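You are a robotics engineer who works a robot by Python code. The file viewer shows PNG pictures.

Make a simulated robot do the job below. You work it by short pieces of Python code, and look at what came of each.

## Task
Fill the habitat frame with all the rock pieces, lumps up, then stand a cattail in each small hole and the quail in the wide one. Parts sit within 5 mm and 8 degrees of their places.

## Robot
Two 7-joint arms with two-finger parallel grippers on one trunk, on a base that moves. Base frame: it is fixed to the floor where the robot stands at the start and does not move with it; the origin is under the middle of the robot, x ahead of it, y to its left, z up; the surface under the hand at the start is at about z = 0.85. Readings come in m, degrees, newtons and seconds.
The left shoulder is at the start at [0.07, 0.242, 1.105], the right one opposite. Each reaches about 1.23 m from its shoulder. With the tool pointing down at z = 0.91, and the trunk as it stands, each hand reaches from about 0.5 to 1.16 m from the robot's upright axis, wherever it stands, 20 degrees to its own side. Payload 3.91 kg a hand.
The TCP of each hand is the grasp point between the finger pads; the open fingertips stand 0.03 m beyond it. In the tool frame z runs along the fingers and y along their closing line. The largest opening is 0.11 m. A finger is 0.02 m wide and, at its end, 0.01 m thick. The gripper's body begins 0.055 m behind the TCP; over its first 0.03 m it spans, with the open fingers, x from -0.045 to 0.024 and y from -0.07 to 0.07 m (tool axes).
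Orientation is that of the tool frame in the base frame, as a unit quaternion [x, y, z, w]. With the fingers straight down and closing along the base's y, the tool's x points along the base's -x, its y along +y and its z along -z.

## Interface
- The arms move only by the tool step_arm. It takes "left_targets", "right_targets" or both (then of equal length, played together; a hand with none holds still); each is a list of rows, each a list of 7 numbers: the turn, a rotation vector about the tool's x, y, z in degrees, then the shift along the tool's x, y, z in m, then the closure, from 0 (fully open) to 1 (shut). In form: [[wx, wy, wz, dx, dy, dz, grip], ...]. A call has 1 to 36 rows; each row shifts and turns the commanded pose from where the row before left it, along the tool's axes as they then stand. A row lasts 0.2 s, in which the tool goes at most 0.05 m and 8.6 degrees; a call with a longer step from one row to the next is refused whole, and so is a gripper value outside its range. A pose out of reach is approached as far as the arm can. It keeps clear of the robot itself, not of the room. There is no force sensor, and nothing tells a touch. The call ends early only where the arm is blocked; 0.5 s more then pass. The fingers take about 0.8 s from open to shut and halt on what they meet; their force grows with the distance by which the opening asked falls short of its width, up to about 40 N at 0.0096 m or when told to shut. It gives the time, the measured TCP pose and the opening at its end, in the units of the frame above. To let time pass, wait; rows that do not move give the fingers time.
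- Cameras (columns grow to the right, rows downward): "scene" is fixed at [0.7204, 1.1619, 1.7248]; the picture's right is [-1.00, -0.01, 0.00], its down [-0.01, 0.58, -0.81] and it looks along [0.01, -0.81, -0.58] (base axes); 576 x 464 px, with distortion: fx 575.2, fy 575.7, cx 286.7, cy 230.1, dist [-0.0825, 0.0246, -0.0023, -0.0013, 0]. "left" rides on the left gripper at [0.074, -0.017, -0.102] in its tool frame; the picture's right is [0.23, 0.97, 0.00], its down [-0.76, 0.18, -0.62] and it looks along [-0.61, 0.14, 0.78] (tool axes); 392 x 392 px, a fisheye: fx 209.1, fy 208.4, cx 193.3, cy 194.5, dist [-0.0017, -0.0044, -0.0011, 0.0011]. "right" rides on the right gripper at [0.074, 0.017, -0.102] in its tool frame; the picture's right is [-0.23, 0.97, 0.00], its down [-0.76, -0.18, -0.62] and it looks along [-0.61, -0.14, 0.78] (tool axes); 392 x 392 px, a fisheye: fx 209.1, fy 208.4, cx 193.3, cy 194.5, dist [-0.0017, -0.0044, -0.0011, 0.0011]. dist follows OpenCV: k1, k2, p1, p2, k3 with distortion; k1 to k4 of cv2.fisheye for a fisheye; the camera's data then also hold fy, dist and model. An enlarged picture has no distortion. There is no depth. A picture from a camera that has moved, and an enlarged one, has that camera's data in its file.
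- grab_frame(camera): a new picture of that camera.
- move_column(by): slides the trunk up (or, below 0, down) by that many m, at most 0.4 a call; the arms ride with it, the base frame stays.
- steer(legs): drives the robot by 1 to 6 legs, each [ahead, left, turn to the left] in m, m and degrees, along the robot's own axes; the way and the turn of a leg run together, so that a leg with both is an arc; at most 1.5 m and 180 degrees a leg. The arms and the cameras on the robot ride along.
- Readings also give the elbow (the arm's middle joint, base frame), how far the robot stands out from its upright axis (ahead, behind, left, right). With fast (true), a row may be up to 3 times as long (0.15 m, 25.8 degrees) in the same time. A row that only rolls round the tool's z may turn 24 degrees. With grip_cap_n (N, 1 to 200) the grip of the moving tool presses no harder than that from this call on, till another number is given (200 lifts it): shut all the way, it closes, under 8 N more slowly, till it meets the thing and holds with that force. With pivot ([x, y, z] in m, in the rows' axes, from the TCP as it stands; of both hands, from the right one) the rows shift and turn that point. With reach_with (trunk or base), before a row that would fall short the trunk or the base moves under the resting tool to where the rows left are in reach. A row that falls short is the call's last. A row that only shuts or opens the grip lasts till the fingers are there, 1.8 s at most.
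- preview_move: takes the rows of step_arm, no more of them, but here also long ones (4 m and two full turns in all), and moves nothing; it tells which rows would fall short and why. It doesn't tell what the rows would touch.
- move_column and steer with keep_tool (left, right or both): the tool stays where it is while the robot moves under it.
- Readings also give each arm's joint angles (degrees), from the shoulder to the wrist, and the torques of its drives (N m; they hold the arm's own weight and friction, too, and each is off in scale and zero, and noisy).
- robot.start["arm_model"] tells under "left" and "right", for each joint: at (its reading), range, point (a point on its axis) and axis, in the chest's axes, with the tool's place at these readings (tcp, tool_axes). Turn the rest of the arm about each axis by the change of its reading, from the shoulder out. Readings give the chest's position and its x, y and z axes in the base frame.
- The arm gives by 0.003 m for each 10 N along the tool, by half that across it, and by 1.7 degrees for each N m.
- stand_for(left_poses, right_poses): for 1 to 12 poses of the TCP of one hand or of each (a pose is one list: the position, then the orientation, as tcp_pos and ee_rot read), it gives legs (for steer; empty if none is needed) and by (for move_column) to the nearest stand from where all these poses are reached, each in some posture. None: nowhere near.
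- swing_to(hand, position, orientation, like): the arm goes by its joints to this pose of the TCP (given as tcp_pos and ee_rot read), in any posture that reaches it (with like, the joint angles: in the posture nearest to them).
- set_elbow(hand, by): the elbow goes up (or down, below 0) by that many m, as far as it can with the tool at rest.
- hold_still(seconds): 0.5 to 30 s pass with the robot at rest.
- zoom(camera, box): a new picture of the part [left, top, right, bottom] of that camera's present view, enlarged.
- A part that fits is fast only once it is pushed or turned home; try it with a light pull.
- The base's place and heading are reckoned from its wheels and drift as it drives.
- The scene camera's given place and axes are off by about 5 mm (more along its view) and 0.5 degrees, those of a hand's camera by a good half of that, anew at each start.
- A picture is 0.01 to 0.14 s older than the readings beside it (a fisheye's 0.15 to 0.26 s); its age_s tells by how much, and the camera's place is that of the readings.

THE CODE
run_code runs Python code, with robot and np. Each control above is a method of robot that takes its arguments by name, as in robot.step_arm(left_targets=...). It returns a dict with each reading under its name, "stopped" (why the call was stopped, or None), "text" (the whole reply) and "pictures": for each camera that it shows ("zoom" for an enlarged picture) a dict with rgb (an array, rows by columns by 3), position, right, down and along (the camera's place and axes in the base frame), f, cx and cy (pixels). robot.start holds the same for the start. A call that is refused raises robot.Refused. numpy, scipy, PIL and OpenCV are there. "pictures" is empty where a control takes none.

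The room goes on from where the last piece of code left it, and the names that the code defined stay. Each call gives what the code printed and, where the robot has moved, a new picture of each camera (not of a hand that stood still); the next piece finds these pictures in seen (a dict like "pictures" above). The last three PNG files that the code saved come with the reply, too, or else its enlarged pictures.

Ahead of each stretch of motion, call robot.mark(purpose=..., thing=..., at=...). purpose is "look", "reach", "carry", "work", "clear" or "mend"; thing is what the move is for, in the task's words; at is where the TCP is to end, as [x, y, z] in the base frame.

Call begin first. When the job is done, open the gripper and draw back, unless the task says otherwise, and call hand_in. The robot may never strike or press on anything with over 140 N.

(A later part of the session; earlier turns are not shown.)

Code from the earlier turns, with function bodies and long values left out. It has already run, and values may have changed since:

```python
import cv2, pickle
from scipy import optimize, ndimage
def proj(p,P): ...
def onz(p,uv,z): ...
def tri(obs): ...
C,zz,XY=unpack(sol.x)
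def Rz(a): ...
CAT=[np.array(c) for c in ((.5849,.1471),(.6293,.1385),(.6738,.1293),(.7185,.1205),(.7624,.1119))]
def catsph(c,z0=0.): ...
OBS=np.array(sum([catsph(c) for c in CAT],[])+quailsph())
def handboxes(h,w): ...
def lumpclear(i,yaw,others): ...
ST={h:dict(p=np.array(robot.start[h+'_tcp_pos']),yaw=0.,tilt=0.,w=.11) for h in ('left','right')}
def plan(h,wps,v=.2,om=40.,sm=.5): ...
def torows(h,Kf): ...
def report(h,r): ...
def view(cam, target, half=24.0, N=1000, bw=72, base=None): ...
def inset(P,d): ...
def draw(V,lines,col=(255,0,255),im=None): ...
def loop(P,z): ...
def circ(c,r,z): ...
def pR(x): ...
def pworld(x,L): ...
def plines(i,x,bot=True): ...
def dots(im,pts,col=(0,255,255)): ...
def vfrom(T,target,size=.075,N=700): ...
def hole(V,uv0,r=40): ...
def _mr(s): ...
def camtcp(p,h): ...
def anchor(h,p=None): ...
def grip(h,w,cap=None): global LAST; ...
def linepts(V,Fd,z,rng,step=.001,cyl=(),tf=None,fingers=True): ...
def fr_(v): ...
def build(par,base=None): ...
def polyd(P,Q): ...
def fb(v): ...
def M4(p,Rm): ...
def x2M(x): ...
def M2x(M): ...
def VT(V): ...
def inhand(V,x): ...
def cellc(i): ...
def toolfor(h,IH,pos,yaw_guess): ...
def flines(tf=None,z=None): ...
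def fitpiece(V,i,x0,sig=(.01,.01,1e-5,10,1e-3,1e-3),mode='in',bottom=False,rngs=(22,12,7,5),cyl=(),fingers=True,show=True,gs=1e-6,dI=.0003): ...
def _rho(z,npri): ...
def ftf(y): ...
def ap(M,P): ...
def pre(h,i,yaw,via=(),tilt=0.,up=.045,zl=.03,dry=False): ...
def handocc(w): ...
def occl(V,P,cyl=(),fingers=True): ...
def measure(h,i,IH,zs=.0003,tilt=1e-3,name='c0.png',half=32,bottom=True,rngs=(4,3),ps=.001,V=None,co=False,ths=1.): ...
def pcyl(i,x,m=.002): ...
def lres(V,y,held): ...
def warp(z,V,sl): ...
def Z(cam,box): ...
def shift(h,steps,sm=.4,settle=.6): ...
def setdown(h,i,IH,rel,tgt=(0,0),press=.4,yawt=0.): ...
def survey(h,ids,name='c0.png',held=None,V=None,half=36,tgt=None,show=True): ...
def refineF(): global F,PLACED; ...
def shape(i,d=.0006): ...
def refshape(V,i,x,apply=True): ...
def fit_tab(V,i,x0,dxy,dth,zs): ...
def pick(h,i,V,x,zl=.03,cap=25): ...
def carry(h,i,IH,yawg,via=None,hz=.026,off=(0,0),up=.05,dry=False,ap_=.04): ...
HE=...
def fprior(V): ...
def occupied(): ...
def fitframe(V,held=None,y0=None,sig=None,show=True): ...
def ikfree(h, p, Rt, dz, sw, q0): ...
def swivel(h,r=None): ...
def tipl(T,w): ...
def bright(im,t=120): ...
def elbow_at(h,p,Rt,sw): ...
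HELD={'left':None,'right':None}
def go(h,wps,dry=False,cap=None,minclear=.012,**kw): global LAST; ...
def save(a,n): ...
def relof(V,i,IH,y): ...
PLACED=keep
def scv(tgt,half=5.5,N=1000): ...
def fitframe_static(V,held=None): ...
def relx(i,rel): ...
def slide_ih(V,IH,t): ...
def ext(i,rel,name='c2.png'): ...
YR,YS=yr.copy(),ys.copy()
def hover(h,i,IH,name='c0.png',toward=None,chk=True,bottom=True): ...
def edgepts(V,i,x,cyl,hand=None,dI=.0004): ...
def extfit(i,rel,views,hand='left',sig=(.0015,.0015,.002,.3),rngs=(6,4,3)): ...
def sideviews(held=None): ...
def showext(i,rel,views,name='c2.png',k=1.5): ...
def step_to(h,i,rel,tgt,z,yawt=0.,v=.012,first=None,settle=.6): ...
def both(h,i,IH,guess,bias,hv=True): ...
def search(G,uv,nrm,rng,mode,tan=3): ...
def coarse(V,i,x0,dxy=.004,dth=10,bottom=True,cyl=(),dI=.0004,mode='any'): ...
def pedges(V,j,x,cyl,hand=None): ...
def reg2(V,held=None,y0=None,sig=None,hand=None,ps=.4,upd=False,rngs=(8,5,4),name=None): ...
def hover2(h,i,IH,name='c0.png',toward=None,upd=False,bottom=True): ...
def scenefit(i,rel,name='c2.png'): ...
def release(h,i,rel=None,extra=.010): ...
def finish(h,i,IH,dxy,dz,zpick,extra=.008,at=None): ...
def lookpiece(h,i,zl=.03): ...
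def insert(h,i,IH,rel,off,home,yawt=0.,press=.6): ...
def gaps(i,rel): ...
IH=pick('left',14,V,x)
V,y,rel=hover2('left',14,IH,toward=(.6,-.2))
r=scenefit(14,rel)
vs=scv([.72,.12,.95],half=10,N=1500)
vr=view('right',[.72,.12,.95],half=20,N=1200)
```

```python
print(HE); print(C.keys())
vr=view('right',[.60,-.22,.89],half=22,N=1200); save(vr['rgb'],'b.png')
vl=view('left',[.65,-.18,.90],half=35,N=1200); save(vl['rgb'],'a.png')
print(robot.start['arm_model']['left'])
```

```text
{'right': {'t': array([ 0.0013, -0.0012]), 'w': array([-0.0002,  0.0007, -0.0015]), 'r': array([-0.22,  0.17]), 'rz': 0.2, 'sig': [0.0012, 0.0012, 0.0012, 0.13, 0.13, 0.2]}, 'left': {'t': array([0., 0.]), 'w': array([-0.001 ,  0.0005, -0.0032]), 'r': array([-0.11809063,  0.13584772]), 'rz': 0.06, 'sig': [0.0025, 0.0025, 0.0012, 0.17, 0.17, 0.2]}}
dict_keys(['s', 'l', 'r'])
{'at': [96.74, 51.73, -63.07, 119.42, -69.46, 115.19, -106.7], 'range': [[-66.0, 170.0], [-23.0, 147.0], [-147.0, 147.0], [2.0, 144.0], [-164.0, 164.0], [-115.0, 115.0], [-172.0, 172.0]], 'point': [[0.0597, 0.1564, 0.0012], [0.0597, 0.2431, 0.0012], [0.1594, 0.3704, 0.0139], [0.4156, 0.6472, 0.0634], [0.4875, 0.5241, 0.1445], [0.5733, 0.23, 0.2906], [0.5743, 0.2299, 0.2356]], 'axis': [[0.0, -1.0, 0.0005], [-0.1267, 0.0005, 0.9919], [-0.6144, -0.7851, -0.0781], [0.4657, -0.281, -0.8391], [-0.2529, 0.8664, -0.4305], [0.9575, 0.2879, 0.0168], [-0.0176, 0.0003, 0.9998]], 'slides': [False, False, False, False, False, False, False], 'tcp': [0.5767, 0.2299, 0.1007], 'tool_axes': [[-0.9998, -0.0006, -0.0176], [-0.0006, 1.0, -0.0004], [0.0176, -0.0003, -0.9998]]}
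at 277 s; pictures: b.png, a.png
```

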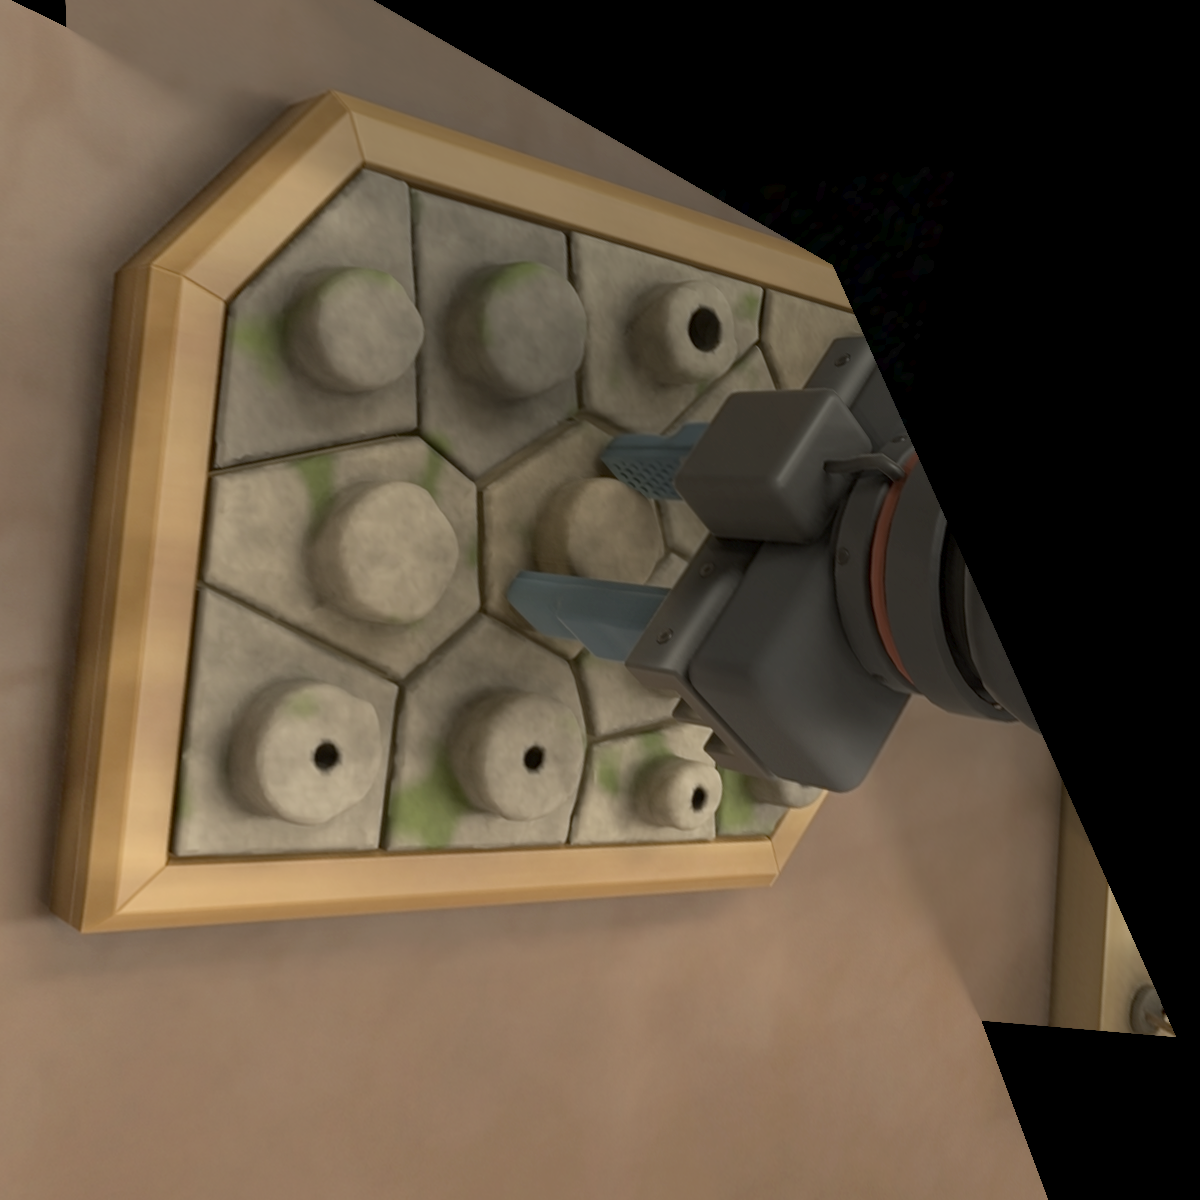

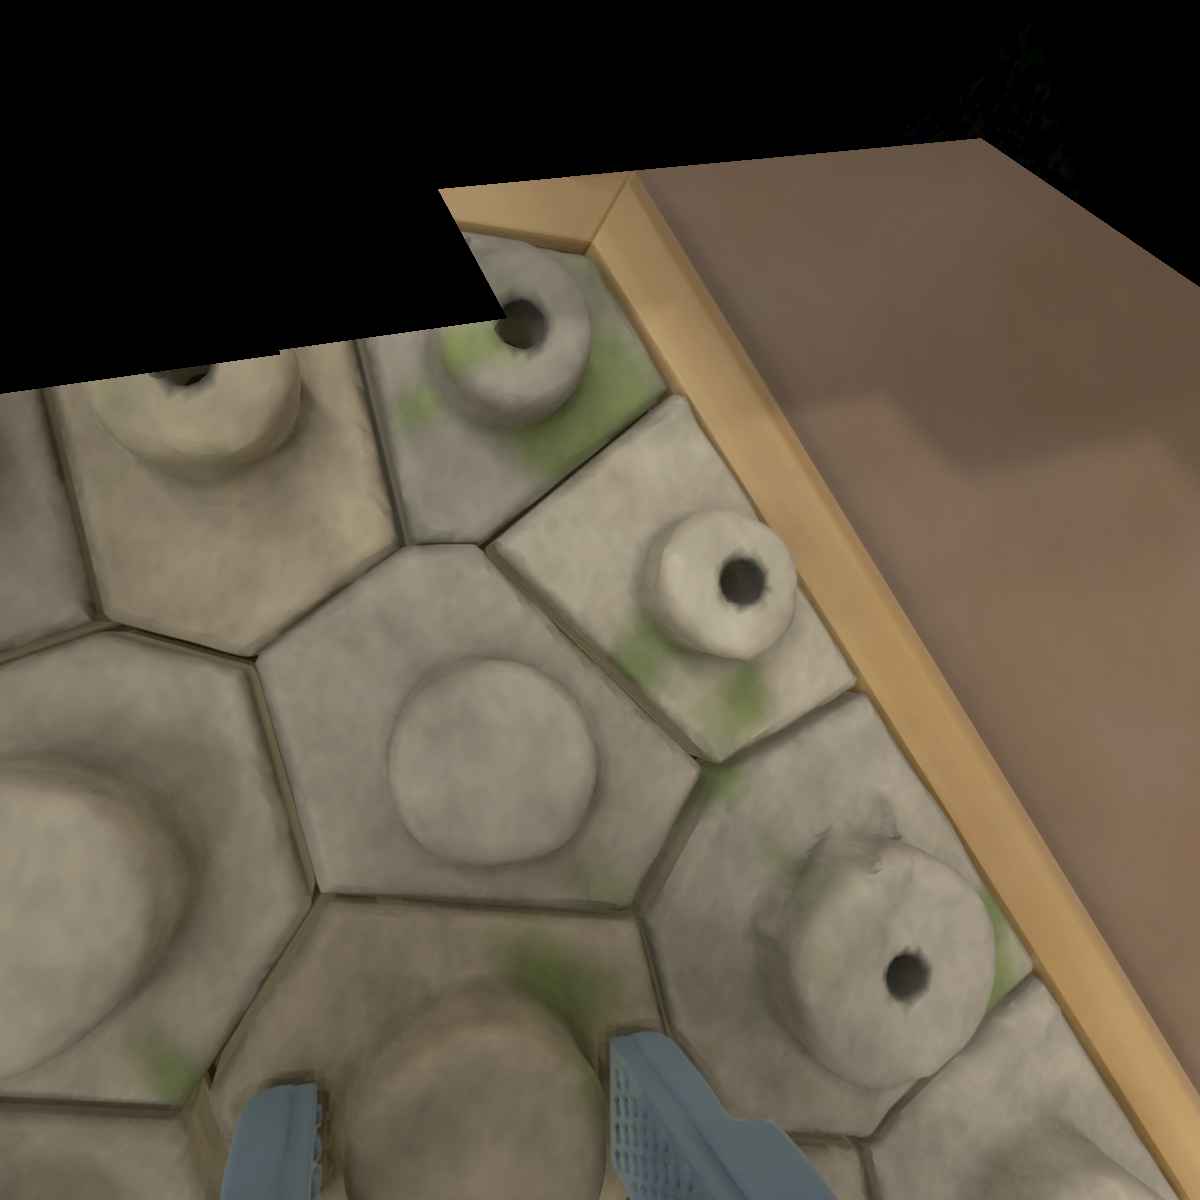

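```python
def holefit(V,P0,dia=.007,z=None,show=None):
    # sub-pixel rim of a dark hole, as a circle on the plane z
    z=P0[2] if z is None else z; G=ndimage.gaussian_filter(V['rgb'].astype(np.float32).mean(-1),.8); c=np.array(P0[:2],float)
    # coarse: darkest disc
    s=.0002; g=np.arange(-.008,.0081,s); X,Y=np.meshgrid(g,g); uv=proj(V,np.stack([c[0]+X,c[1]+Y,0*X+z],-1))
    I=ndimage.map_coordinates(G,[uv[...,1],uv[...,0]],order=1,mode='nearest'); k=(np.hypot(X,Y)<dia/2)[20:-20,20:-20] if dia<.008 else (np.hypot(X,Y)<dia/2)
    B=ndimage.convolve(I,k/k.sum(),mode='nearest'); B[np.hypot(X,Y)>.005]=999; j=np.unravel_index(B.argmin(),B.shape); c=c+[X[j],Y[j]]; r=dia/2
    an=np.radians(np.arange(0,360,6)); d=np.c_[np.cos(an),np.sin(an)]
    for it in range(3):
        rr=r+np.arange(-.0022,.00221,.00005); Q=c+d[:,None]*rr[None,:,None]; uv=proj(V,np.concatenate([Q,np.full(Q.shape[:2]+(1,),z)],-1))
        I=ndimage.map_coordinates(G,[uv[...,1],uv[...,0]],order=1,mode='nearest'); D=ndimage.gaussian_filter1d(I,3,axis=1,order=1); j=D.argmax(1); E=c+d*rr[j][:,None]
        s_=optimize.least_squares(lambda v:(np.linalg.norm(E-v[:2],axis=1)-v[2])*1000,np.r_[c,r],loss='soft_l1',f_scale=.15,x_scale=.001); c=s_.x[:2]; r=s_.x[2]
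    return np.r_[c,z],2*r,float(np.std(s_.fun))
vs=scv([.60,-.2,.89],half=5,N=1100)
yr=reg2(vr); 
vl2=view('left',[.60,-.2,.88],half=42,N=1700); yl=reg2(vl2)
HOLE={}
for i in (1,9,5,10,2,8):
    P0=np.r_[PLACED[i][:2],.900]; obs=[]; out=[]
    for V_,y_ in ((vs,YS),(vr,yr),(vl2,yl)):
        M=ftf(y_); Q=ap(M,P0[None])[0]; uv=proj(V_,Q); 
        if not(30<uv[0]<V_['rgb'].shape[1]-30 and 30<uv[1]<V_['rgb'].shape[0]-30): continue
        if V_ is vr and i in (10,2): continue
        if V_ is vl2 and i in (2,10): continue
        c,dm,sd=holefit(V_,Q,.013 if i==8 else .007); Mi=np.linalg.inv(M); W=dict(V_); W['position']=ap(Mi,V_['position'][None])[0]
        for k in ('right','down','along'): W[k]=Mi[:3,:3]@V_[k]
        obs.append((W,proj(V_,c))); out.append((V_['cam'],np.round((ap(Mi,c[None])[0]-P0)*1000,2).tolist(),round(dm*1000,2),round(sd,2)))
    print(i,out)
    if len(obs)>1:
        X,res=tri(obs); print('   tri',np.round(X,4),np.round((X-P0)*1000,2),res); HOLE[i]=X
```

```text
no lines
right reg mm [ 0.55  2.31 -4.51] [-0.02  0.01  0.17] lines 0 1:[0.3, -1.8, -0.2](204) 5:[1.6, -0.4, -0.4](107) 4:[-1.0, -1.6, -0.3](186) 6:[-0.9, 1.8, -0.4](111) 3:[-0.1, 1.8, -0.2](71) 10:[0.4, -0.3, -0.3](37) 7:[0.2, 0.5, 0.2](23) 9:[1.1, -0.7, -0.2](167) 13:[-0.2, -1.0, 0.1](213) 11:[-0.4, -1.5, 0.1](151) 8:[-1.1, -0.2, 0.1](150) 12:[-1.0, 1.0, -0.5](66) 14:[1.4, -0.1, 0.0](129)
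no lines
left reg mm [-2.64 -0.18 -4.03] [0.07 0.11 0.04] lines 0 1:[-0.2, -1.6, -0.3](60) 2:[0.3, 1.3, -0.5](93) 5:[1.5, -0.5, -0.4](141) 4:[-0.9, -1.4, -0.4](20) 6:[-0.5, 1.7, -0.2](77) 3:[-0.1, 0.9, -0.1](173) 10:[0.9, 0.2, -0.5](84) 7:[-0.3, 1.3, 0.5](87) 9:[0.9, -1.7, 0.5](110) 13:[-0.2, -1.0, 0.1](46) 11:[0.1, -1.5, 0.1](44) 8:[-0.6, -0.4, 0.7](98) 12:[-1.0, 0.2, 0.5](170) 14:[0.4, 0.4, -0.5](90)
1 [('scene', [-0.22, -0.58, 0.0], np.float64(7.67), 0.29), ('right', [0.61, -0.36, -0.0], np.float64(7.64), 0.25), ('left', [-0.54, -1.68, 0.0], np.float64(8.07), 0.37)]
   tri [ 0.6186 -0.3249  0.9005] [-0.09 -0.59  0.46] [0.0004 0.0005 0.0005]
9 [('scene', [-0.01, 1.17, 0.0], np.float64(8.1), 0.17), ('right', [0.11, -0.86, -0.0], np.float64(7.88), 0.3), ('left', [-0.32, -0.43, -0.0], np.float64(8.4), 0.29)]
   tri [ 0.6391 -0.258   0.8994] [-0.03 -0.58 -0.61] [0.0004 0.0003 0.0004]
5 [('scene', [-0.06, 0.43, 0.0], np.float64(8.26), 0.31), ('right', [0.52, 0.21, 0.0], np.float64(7.43), 0.25), ('left', [-0.4, -0.49, -0.0], np.float64(7.81), 0.29)]
   tri [ 0.6705 -0.1962  0.9   ] [-0.03 -0.19  0.  ] [0.0003 0.0005 0.0005]
10 [('scene', [-0.09, -0.27, 0.0], np.float64(7.38), 0.21)]
2 [('scene', [-0.2, -0.39, 0.0], np.float64(8.15), 0.27)]
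8 [('scene', [0.25, 0.96, 0.0], np.float64(14.09), 0.35), ('right', [-0.37, -0.09, -0.0], np.float64(14.33), 0.19), ('left', [-0.14, -0.41, 0.0], np.float64(14.03), 0.32)]
   tri [ 0.5227 -0.1719  0.8997] [-0.18 -0.12 -0.3 ] [0.0004 0.0003 0.0004]
at 277 s; pictures: 2807_zoom.png, 2808_zoom.png, 2809_zoom.png
```

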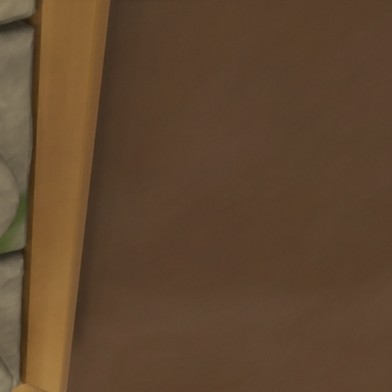

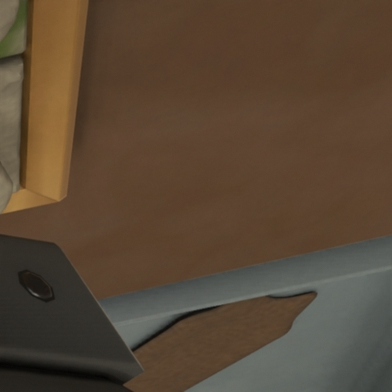

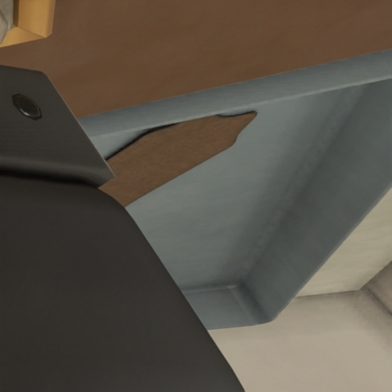

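```python
HOLE={i:np.r_[PLACED[i][:2]+[-.0001,-.0004],.900] for i in (1,9,5,10,2,8)}
def grad(V,sg=1.):
    G=np.log(V['rgb'].astype(np.float32)+10); G=np.stack([G.mean(-1),2.0*(G[...,1]-G[...,0]),1.5*(G[...,1]-G[...,2])],-1)
    return np.stack([ndimage.gaussian_filter(G[...,k],sg) for k in range(3)],-1)
def samp(G,uv): return np.stack([ndimage.map_coordinates(G[...,k],[uv[...,1],uv[...,0]],order=1,mode='nearest') for k in range(3)],-1)
def rodpts(V,P,d,rad,rng):
    # measured image centres of a rod with axis points P, direction d, radii rad
    if 'G' not in V: V['G']=grad(V)
    e=np.cross(d,P-V['position']); e/=np.linalg.norm(e,axis=1)[:,None]; uv=proj(V,P); hw=proj(V,P+e*rad[:,None])-uv; w=np.linalg.norm(hw,axis=1); n=hw/w[:,None]
    tg=np.c_[-n[:,1],n[:,0]]; tt=proj(V,P+d*.001)-uv; tt/=np.linalg.norm(tt,axis=1)[:,None]; nn=np.c_[-tt[:,1],tt[:,0]]; w=np.abs((hw*nn).sum(1)); n=nn
    o=np.arange(-rng,rng+.01,.25); S=[]
    for sg in (-1,1):
        q=uv[:,None]+n[:,None]*(o[None,:,None]+sg*w[:,None,None]); D=0
        for t in (-2,0,2): D=D+samp(V['G'],q+n[:,None]*1.2+tt[:,None]*t)-samp(V['G'],q-n[:,None]*1.2+tt[:,None]*t)
        S.append(np.linalg.norm(D,axis=-1)/3)
    T=np.sqrt(S[0]*S[1]); j=T.argmax(1); H,W=V['rgb'].shape[:2]; ok=(uv[:,0]>20)&(uv[:,0]<W-20)&(uv[:,1]>20)&(uv[:,1]<H-20)&(j>0)&(j<len(o)-1)
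    return uv+n*o[j][:,None],n,T.max(1)*ok
def rodfit(views,A,B,segs,sig=(.004,.004,.004,.004),rngs=(20,8,4),name=None):
    # A,B: axis points at fixed heights; segs per view: list of (z0,z1,radius)
    x0=np.r_[A[:2],B[:2]]; x=x0.copy()
    def pts(x,z): t=(z-A[2])/(B[2]-A[2]); return np.c_[x[:2]+t[:,None]*(x[2:]-x[:2]),z]
    for rng in rngs:
        D=[]; d=np.r_[x[2:]-x[:2],B[2]-A[2]]; d/=np.linalg.norm(d)
        for V_,sg in zip(views,segs):
            z=np.concatenate([np.arange(a,b,.002) for a,b,r in sg]); rad=np.concatenate([np.full(len(np.arange(a,b,.002)),r) for a,b,r in sg])
            m,n,g=rodpts(V_,pts(x,z),d,rad,rng); k=g>.04; D.append((V_,z[k],m[k],n[k]))
        f=lambda x:np.concatenate([((proj(V_,pts(x,z))-m)*n).sum(1)/1.0 for V_,z,m,n in D if len(z)]+[(x-x0)/sig])
        s=optimize.least_squares(f,x,loss=lambda z:_rho(z,4),x_scale=.001); x=s.x
    if name:
        ims=[]
        for V_,z,m,n in D:
            im=V_['rgb'].copy(); dots(im,m); q=proj(V_,pts(x,np.array([A[2],B[2]]))); cv2.line(im,tuple(q[0].astype(int)),tuple(q[1].astype(int)),(255,0,255),1,cv2.LINE_AA); ims.append(cv2.resize(im,(800,800),interpolation=cv2.INTER_AREA))
        save(np.hstack(ims),name)
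    return np.r_[x[:2],A[2]],np.r_[x[2:],B[2]],[len(a[1]) for a in D],round(float(np.median(np.abs(s.fun))),2)
vs=scv([.675,.13,.96],half=5.5,N=1100)
for c in CAT:
    a,b,n,r=rodfit([vs],np.r_[c[:2],.875],np.r_[c[0]+.002,c[1],1.01],[[(.88,.972,.003),(.986,1.03,.008)]],sig=(.004,.0003,.004,.0003),name='a.png'); print(np.round(a,4),np.round((b-a)*1000,1),n,r)
```

```text
[0.5852 0.1471 0.875 ] [  1.9   0.  135. ] [69] 0.01
[0.6294 0.1385 0.875 ] [  1.4   0.  135. ] [69] 0.01
[0.6737 0.1293 0.875 ] [  1.2   0.  135. ] [69] 0.23
[0.7181 0.1205 0.875 ] [  1.6  -0.  135. ] [69] 0.05
[0.7625 0.1119 0.875 ] [  2.5   0.  135. ] [69] 0.01
at 277 s; pictures: a.png
```

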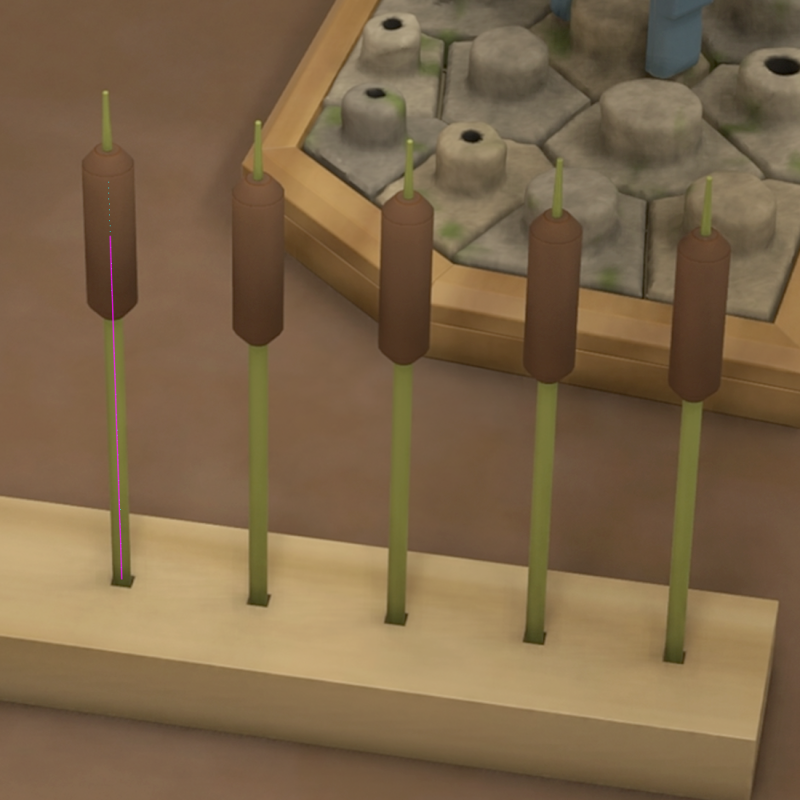

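```python
h='left'; p=ST[h]['p']; tg=np.array([.7655,.1119,1.08])
W=[dict(p=p+[0,0,.03],v=.08),dict(p=p+[0,.0,.075],v=.16),dict(p=[.70,-.04,1.11],yaw=195,w=.036,v=.22),dict(p=[.7655,.09,1.12],yaw=180,v=.2),dict(p=tg+[0,0,.03],v=.1),dict(p=tg,v=.08),dict(t=.4)]
try:
    go(h,W,dry=True,minclear=.008)
    robot.mark(purpose='reach',thing='cattail',at=tg.tolist()); go(h,W)
    V=view(h,[.764,.112,.97],half=24,N=1100); vs=scv([.76,.112,.97],half=5.5,N=1100)
    save(V['rgb'],'a.png'); save(vs['rgb'],'b.png')
except AssertionError: print('no')
```

```text
rows 21 clear [0.01  0.271 1.   ] at rows [18 14  0] every row is in reach
left t 280.8 stopped None pos [0.7653, 0.1129, 1.0815] err mm [-0.2  1.   1.5] rot err [0.23 0.11 0.23] w 0.0357 
  q [109.8, 36.0, -113.2, 104.2, -77.1, 75.6, 63.6] elbow [0.5066, 0.5353, 1.3956] chest [0.0098, -0.0019, 1.253] tq [43.86, -4.95, 20.2, -2.89, 0.35, 0.2, -0.04]
  swivel 19.8
at 281 s; pictures: scene, left, a.png, b.png
```

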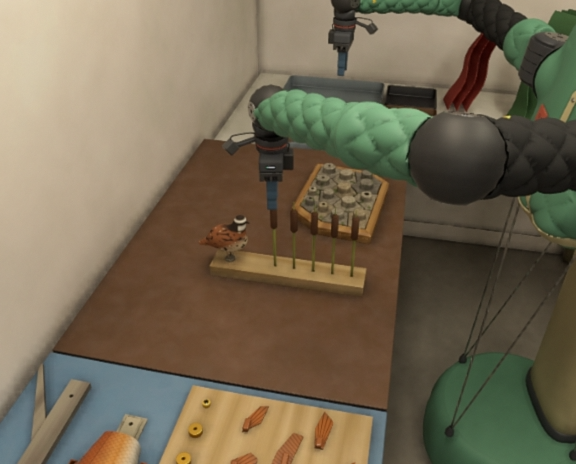

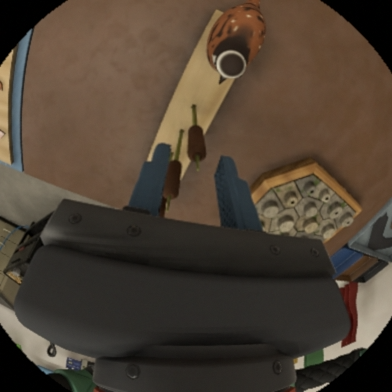

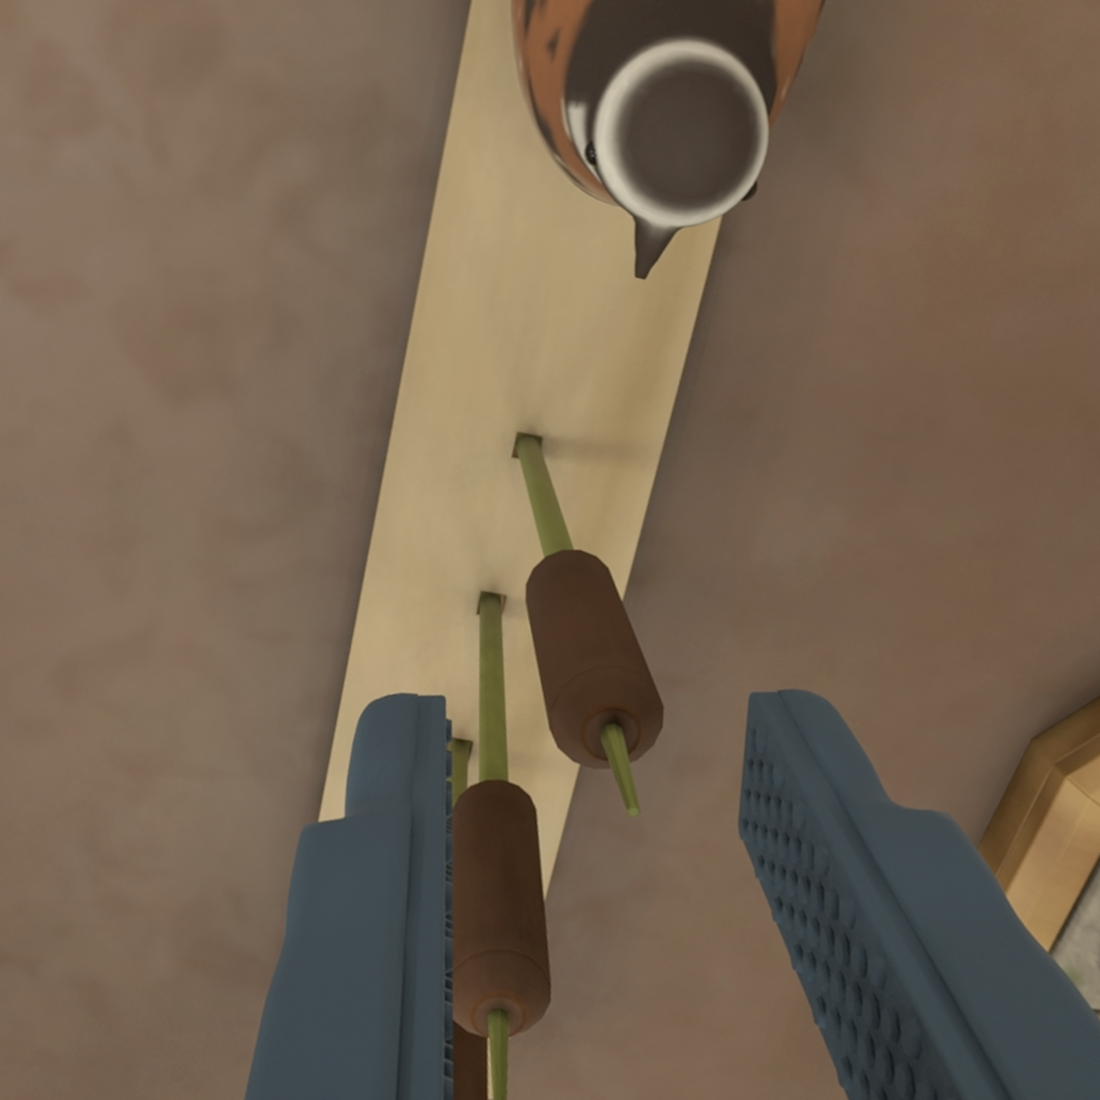

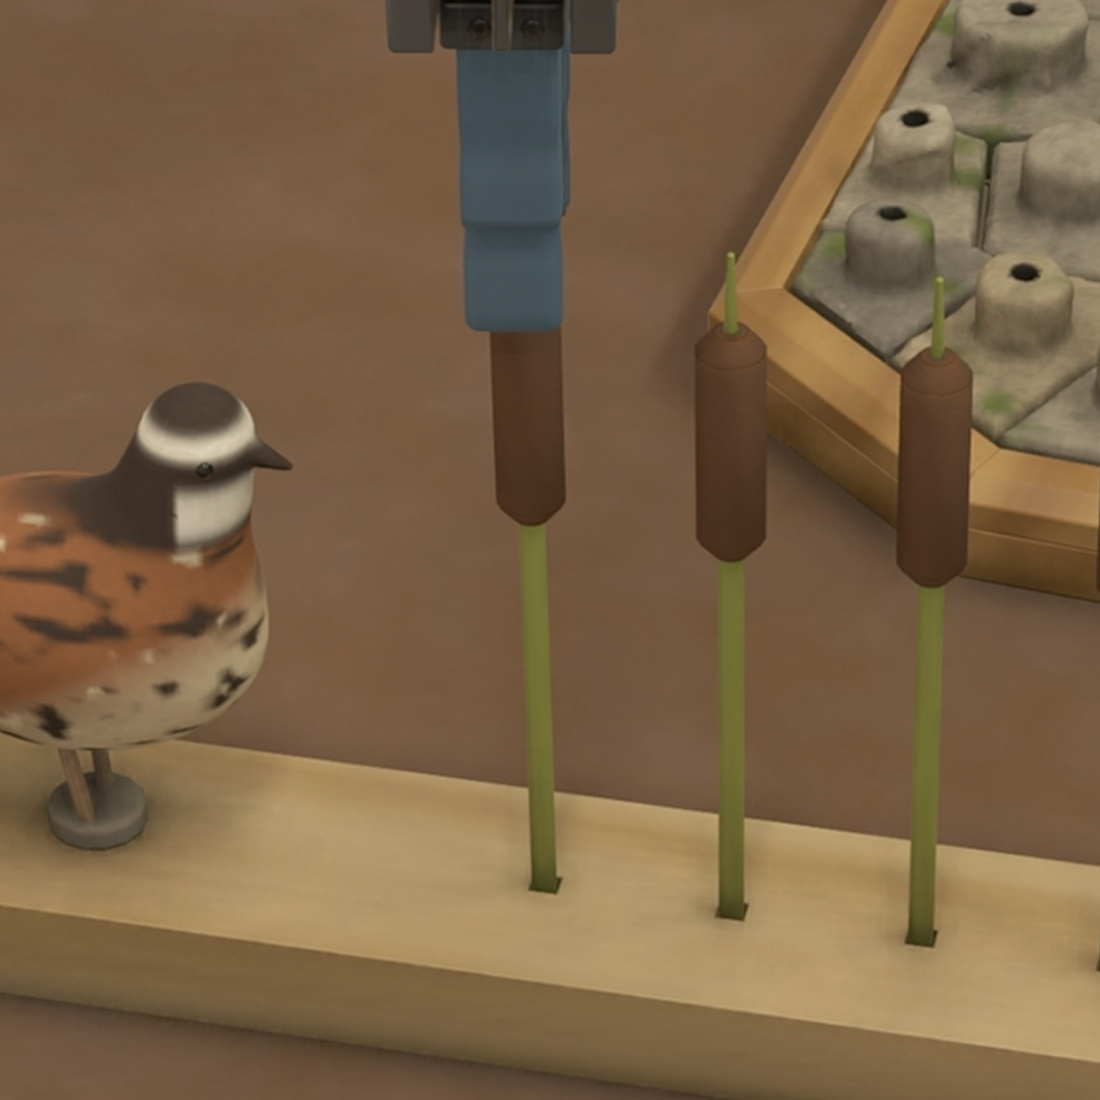

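```python
T=VT(V); print('tcp by cam',np.round(T[:3,3],4), 'aim',ST[h]['p'])
for z in (.875,.872): print('base',np.round(onz(V,[528,446],z),4), 'next',np.round(onz(V,[491,603],z),4))
print('tip',np.round(onz(V,[634,812],1.061),4),np.round(onz(V,[634,812],1.058),4))
print('head top',np.round(onz(V,[611,722],1.041),4),np.round(onz(V,[611,722],1.038),4))
a,b,n,r=rodfit([V,vs],np.r_[CAT[4][:2],.875],np.r_[CAT[4][0]+.002,CAT[4][1],1.01],[[(.88,.95,.003),(.986,1.03,.008)],[(.88,.972,.003),(.986,1.02,.008)]],name='a.png'); print(np.round(a,4),np.round(b,4),n,r)
print(onz(vs,[513,330],1.05), tri([(V,[528,446]),(vs,[545,884])]),tri([(V,[491,603]),(vs,[732,910])]))
q=proj(vs,ap(T,np.array([[-.01,-.023,.03],[.01,-.023,.03],[0,-.028,.03]]))); print(q)
```

```text
tcp by cam [0.7636 0.1119 1.0826] aim [0.7655 0.1119 1.08  ]
base [[0.7594 0.1109 0.875 ]] next [[0.7159 0.1198 0.875 ]]
base [[0.7587 0.1107 0.872 ]] next [[0.7147 0.1197 0.872 ]]
tip [[0.7635 0.1085 1.061 ]] [[0.7617 0.108  1.058 ]]
head top [[0.7648 0.1089 1.041 ]] [[0.7633 0.1085 1.038 ]]
[0.7624 0.1117 0.875 ] [0.7651 0.1106 1.01  ] [50, 64] 0.25
[[0.76677687 0.13935227 1.05      ]] (array([0.76084353, 0.11126526, 0.87468945]), array([0.0015, 0.0015])) (array([0.71696712, 0.12015358, 0.87491981]), array([0.0011, 0.0011]))
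[[575.73856612 308.89457988]
 [482.89216887 308.27523872]
 [528.53948253 321.29558663]]
at 281 s; pictures: a.png
```

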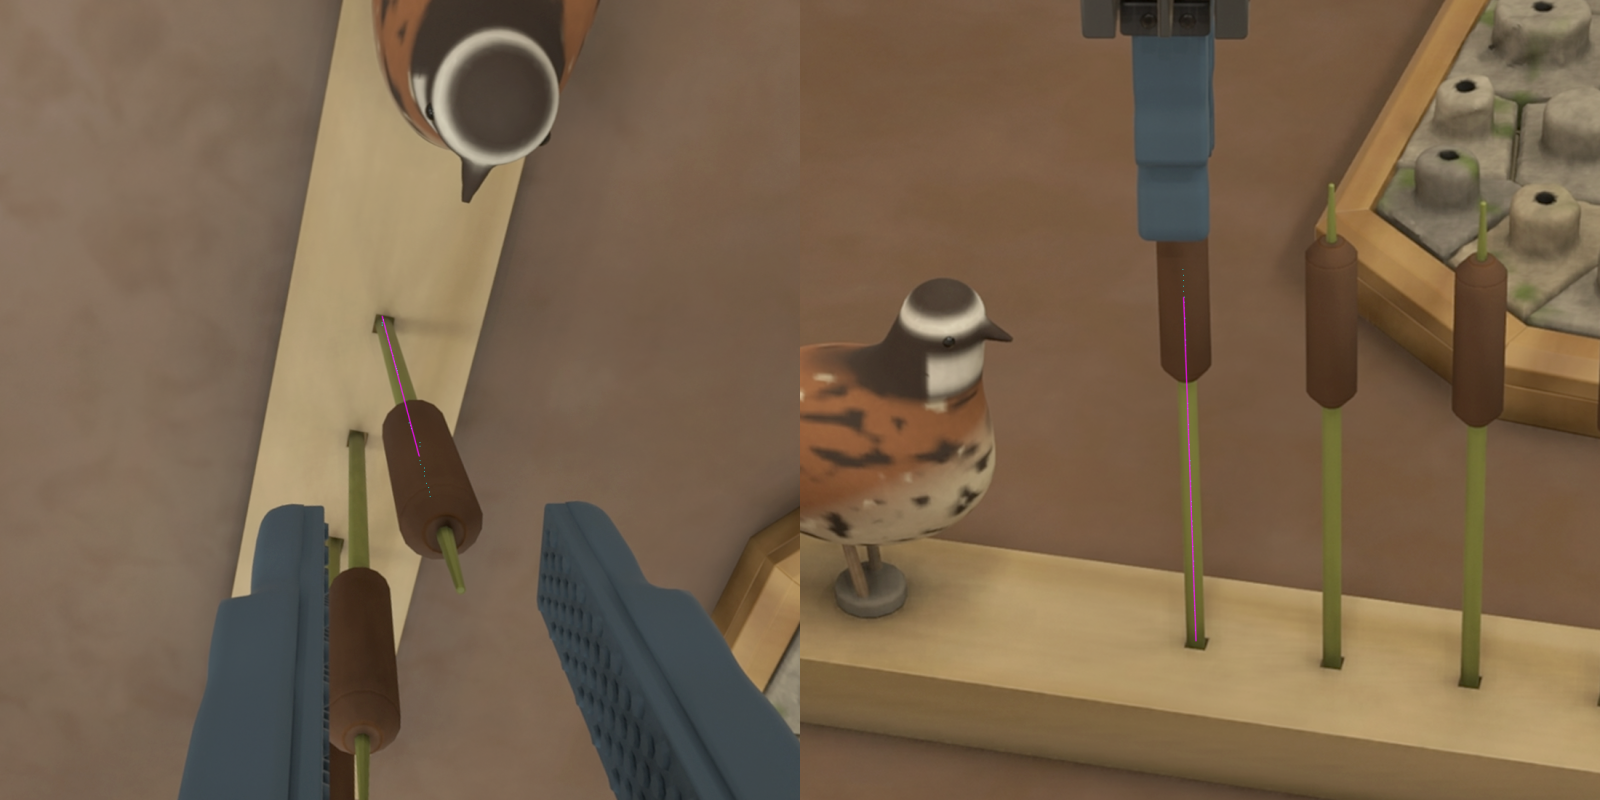

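```python
QOBS=OBS[-7:].copy(); RACKED=[0,1,2,3]; STOOD=[]
def setobs(quail=True):
    global OBS
    L=[]
    for k in RACKED: L+=catsph(CAT[k])
    for i in STOOD: L+=catsph(HOLE[i][:2]-[.002,.001],.025)
    OBS=np.vstack([np.array(L).reshape(-1,4)]+([QOBS] if quail else []))
setobs()
tg=np.array([.7640,.1107,1.025]); W=[dict(p=tg+[0,0,.035],v=.06),dict(p=tg,v=.06),dict(t=.2)]
go(h,W,dry=True)
robot.mark(purpose='reach',thing='cattail',at=tg.tolist()); go(h,W); grip(h,0.,cap=8)
V=view(h,[.764,.112,.93],half=20,N=1000); vs=scv([.76,.112,.97],half=5.5,N=1100)
a,b,n,r=rodfit([V,vs],np.r_[CAT[4][:2],.875],np.r_[CAT[4][0]+.002,CAT[4][1],1.01],[[(.88,.95,.003)],[(.88,.972,.003)]],name='a.png'); print(np.round(a,4),np.round(b,4),n,r, np.round(VT(V)[:3,3],4))
```

```text
rows 9 clear [0.02  0.272 1.   ] at rows [7 0 0] every row is in reach
left t 282.7 stopped None pos [0.7629, 0.1129, 1.0264] err mm [-1.1  2.2  1.4] rot err [0.23 0.11 0.23] w 0.0357 
  q [106.4, 35.5, -115.1, 104.4, -80.7, 72.1, 64.7] elbow [0.5136, 0.529, 1.3688] chest [0.0096, -0.0041, 1.2552] tq [43.94, -3.73, 19.72, -1.65, 0.29, 0.11, -0.02]
  swivel 20.2
left t 285.2 stopped None pos [0.7627, 0.1126, 1.0268] err mm [-1.3  1.9  1.8] rot err [ 0.11 -0.   -0.23] w 0.0155 
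  q [106.4, 35.6, -115.0, 104.5, -80.9, 72.0, 64.5] elbow [0.5167, 0.5308, 1.368] chest [0.0095, -0.0041, 1.2552] tq [43.12, -4.34, 19.14, -1.25, 0.42, 0.25, -0.03]
[0.7623 0.1127 0.875 ] [0.7653 0.1121 1.01  ] [35, 46] 0.04 [0.7629 0.1121 1.0258]
at 285 s; pictures: scene, left, a.png
```

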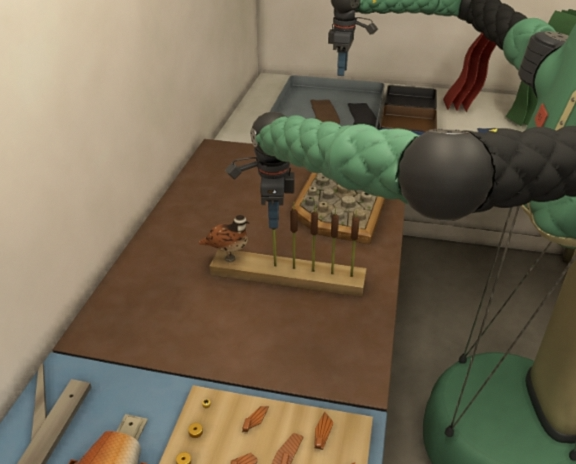

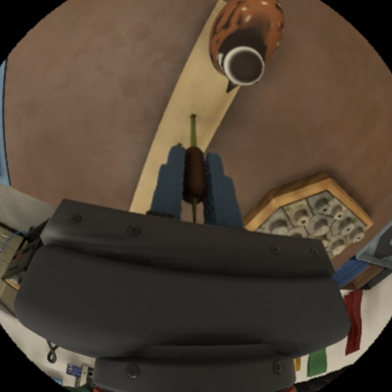

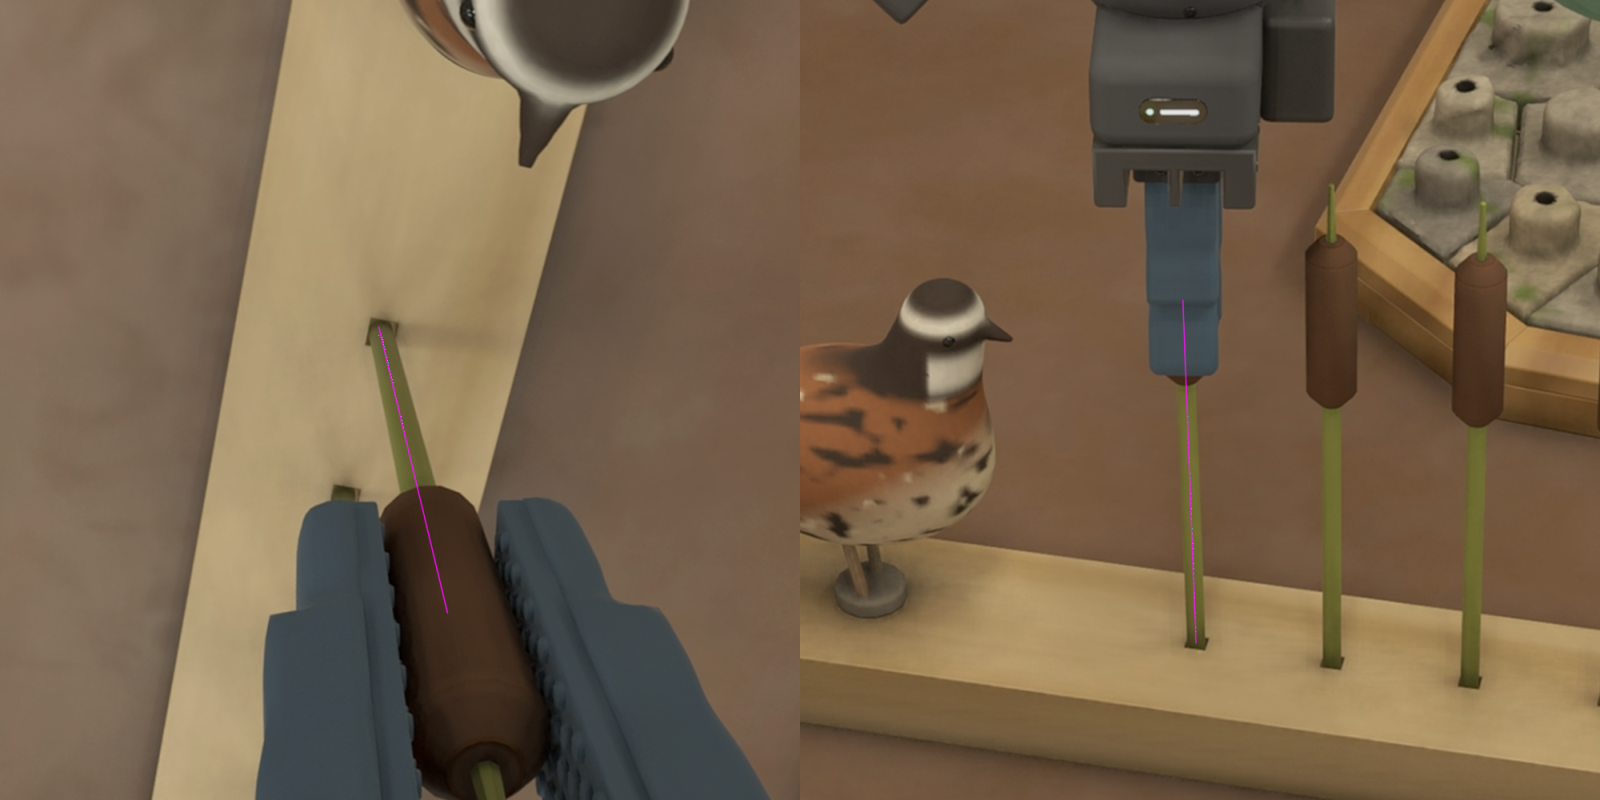

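```python
CBOX=(np.array([-.008,-.008,-.18]),np.array([.008,.008,.03])); HELD[h]=CBOX
p=ST[h]['p']; tg=np.r_[HOLE[1][:2]-[.001,.001],1.086]
W=[dict(p=p+[.0003,0,.035],v=.05),dict(p=p+[0,0,.06],v=.1),dict(p=p+[-.005,-.06,.09],v=.16),dict(p=tg+[.008,.03,.028],tilt=1.2,v=.2),dict(p=tg+[0,0,.016],v=.09),dict(p=tg,v=.04),dict(t=.7)]
go(h,W,dry=True)
robot.mark(purpose='carry',thing='cattail',at=tg.tolist()); go(h,W)
c=HOLE[1]+[0,0,.02]
V=view(h,c,half=14,N=900,bw=66); vs=scv(c+[0,0,.03],half=3.2,N=900); vr=view('right',c+[0,0,.02],half=14,N=900,bw=66)
save(V['rgb'],'a.png'); save(vs['rgb'],'b.png'); save(vr['rgb'],'c.png')
```

```text
rows 26 clear [0.022 0.27  0.027] at rows [0 7 0] every row is in reach
left t 290.5 stopped None pos [0.6163, -0.3239, 1.0884] err mm [-1.3  1.8  2.4] rot err [-0.11  0.17 -0.  ] w 0.0155 
  q [109.4, -4.4, -105.8, 92.7, -72.2, 72.3, 91.9] elbow [0.5777, 0.1659, 1.4251] chest [0.0109, -0.0074, 1.2523] tq [43.32, 5.92, 19.13, -5.33, 0.29, 0.15, -0.06]
  swivel 26.8
at 291 s; pictures: scene, left, a.png, b.png, c.png
```

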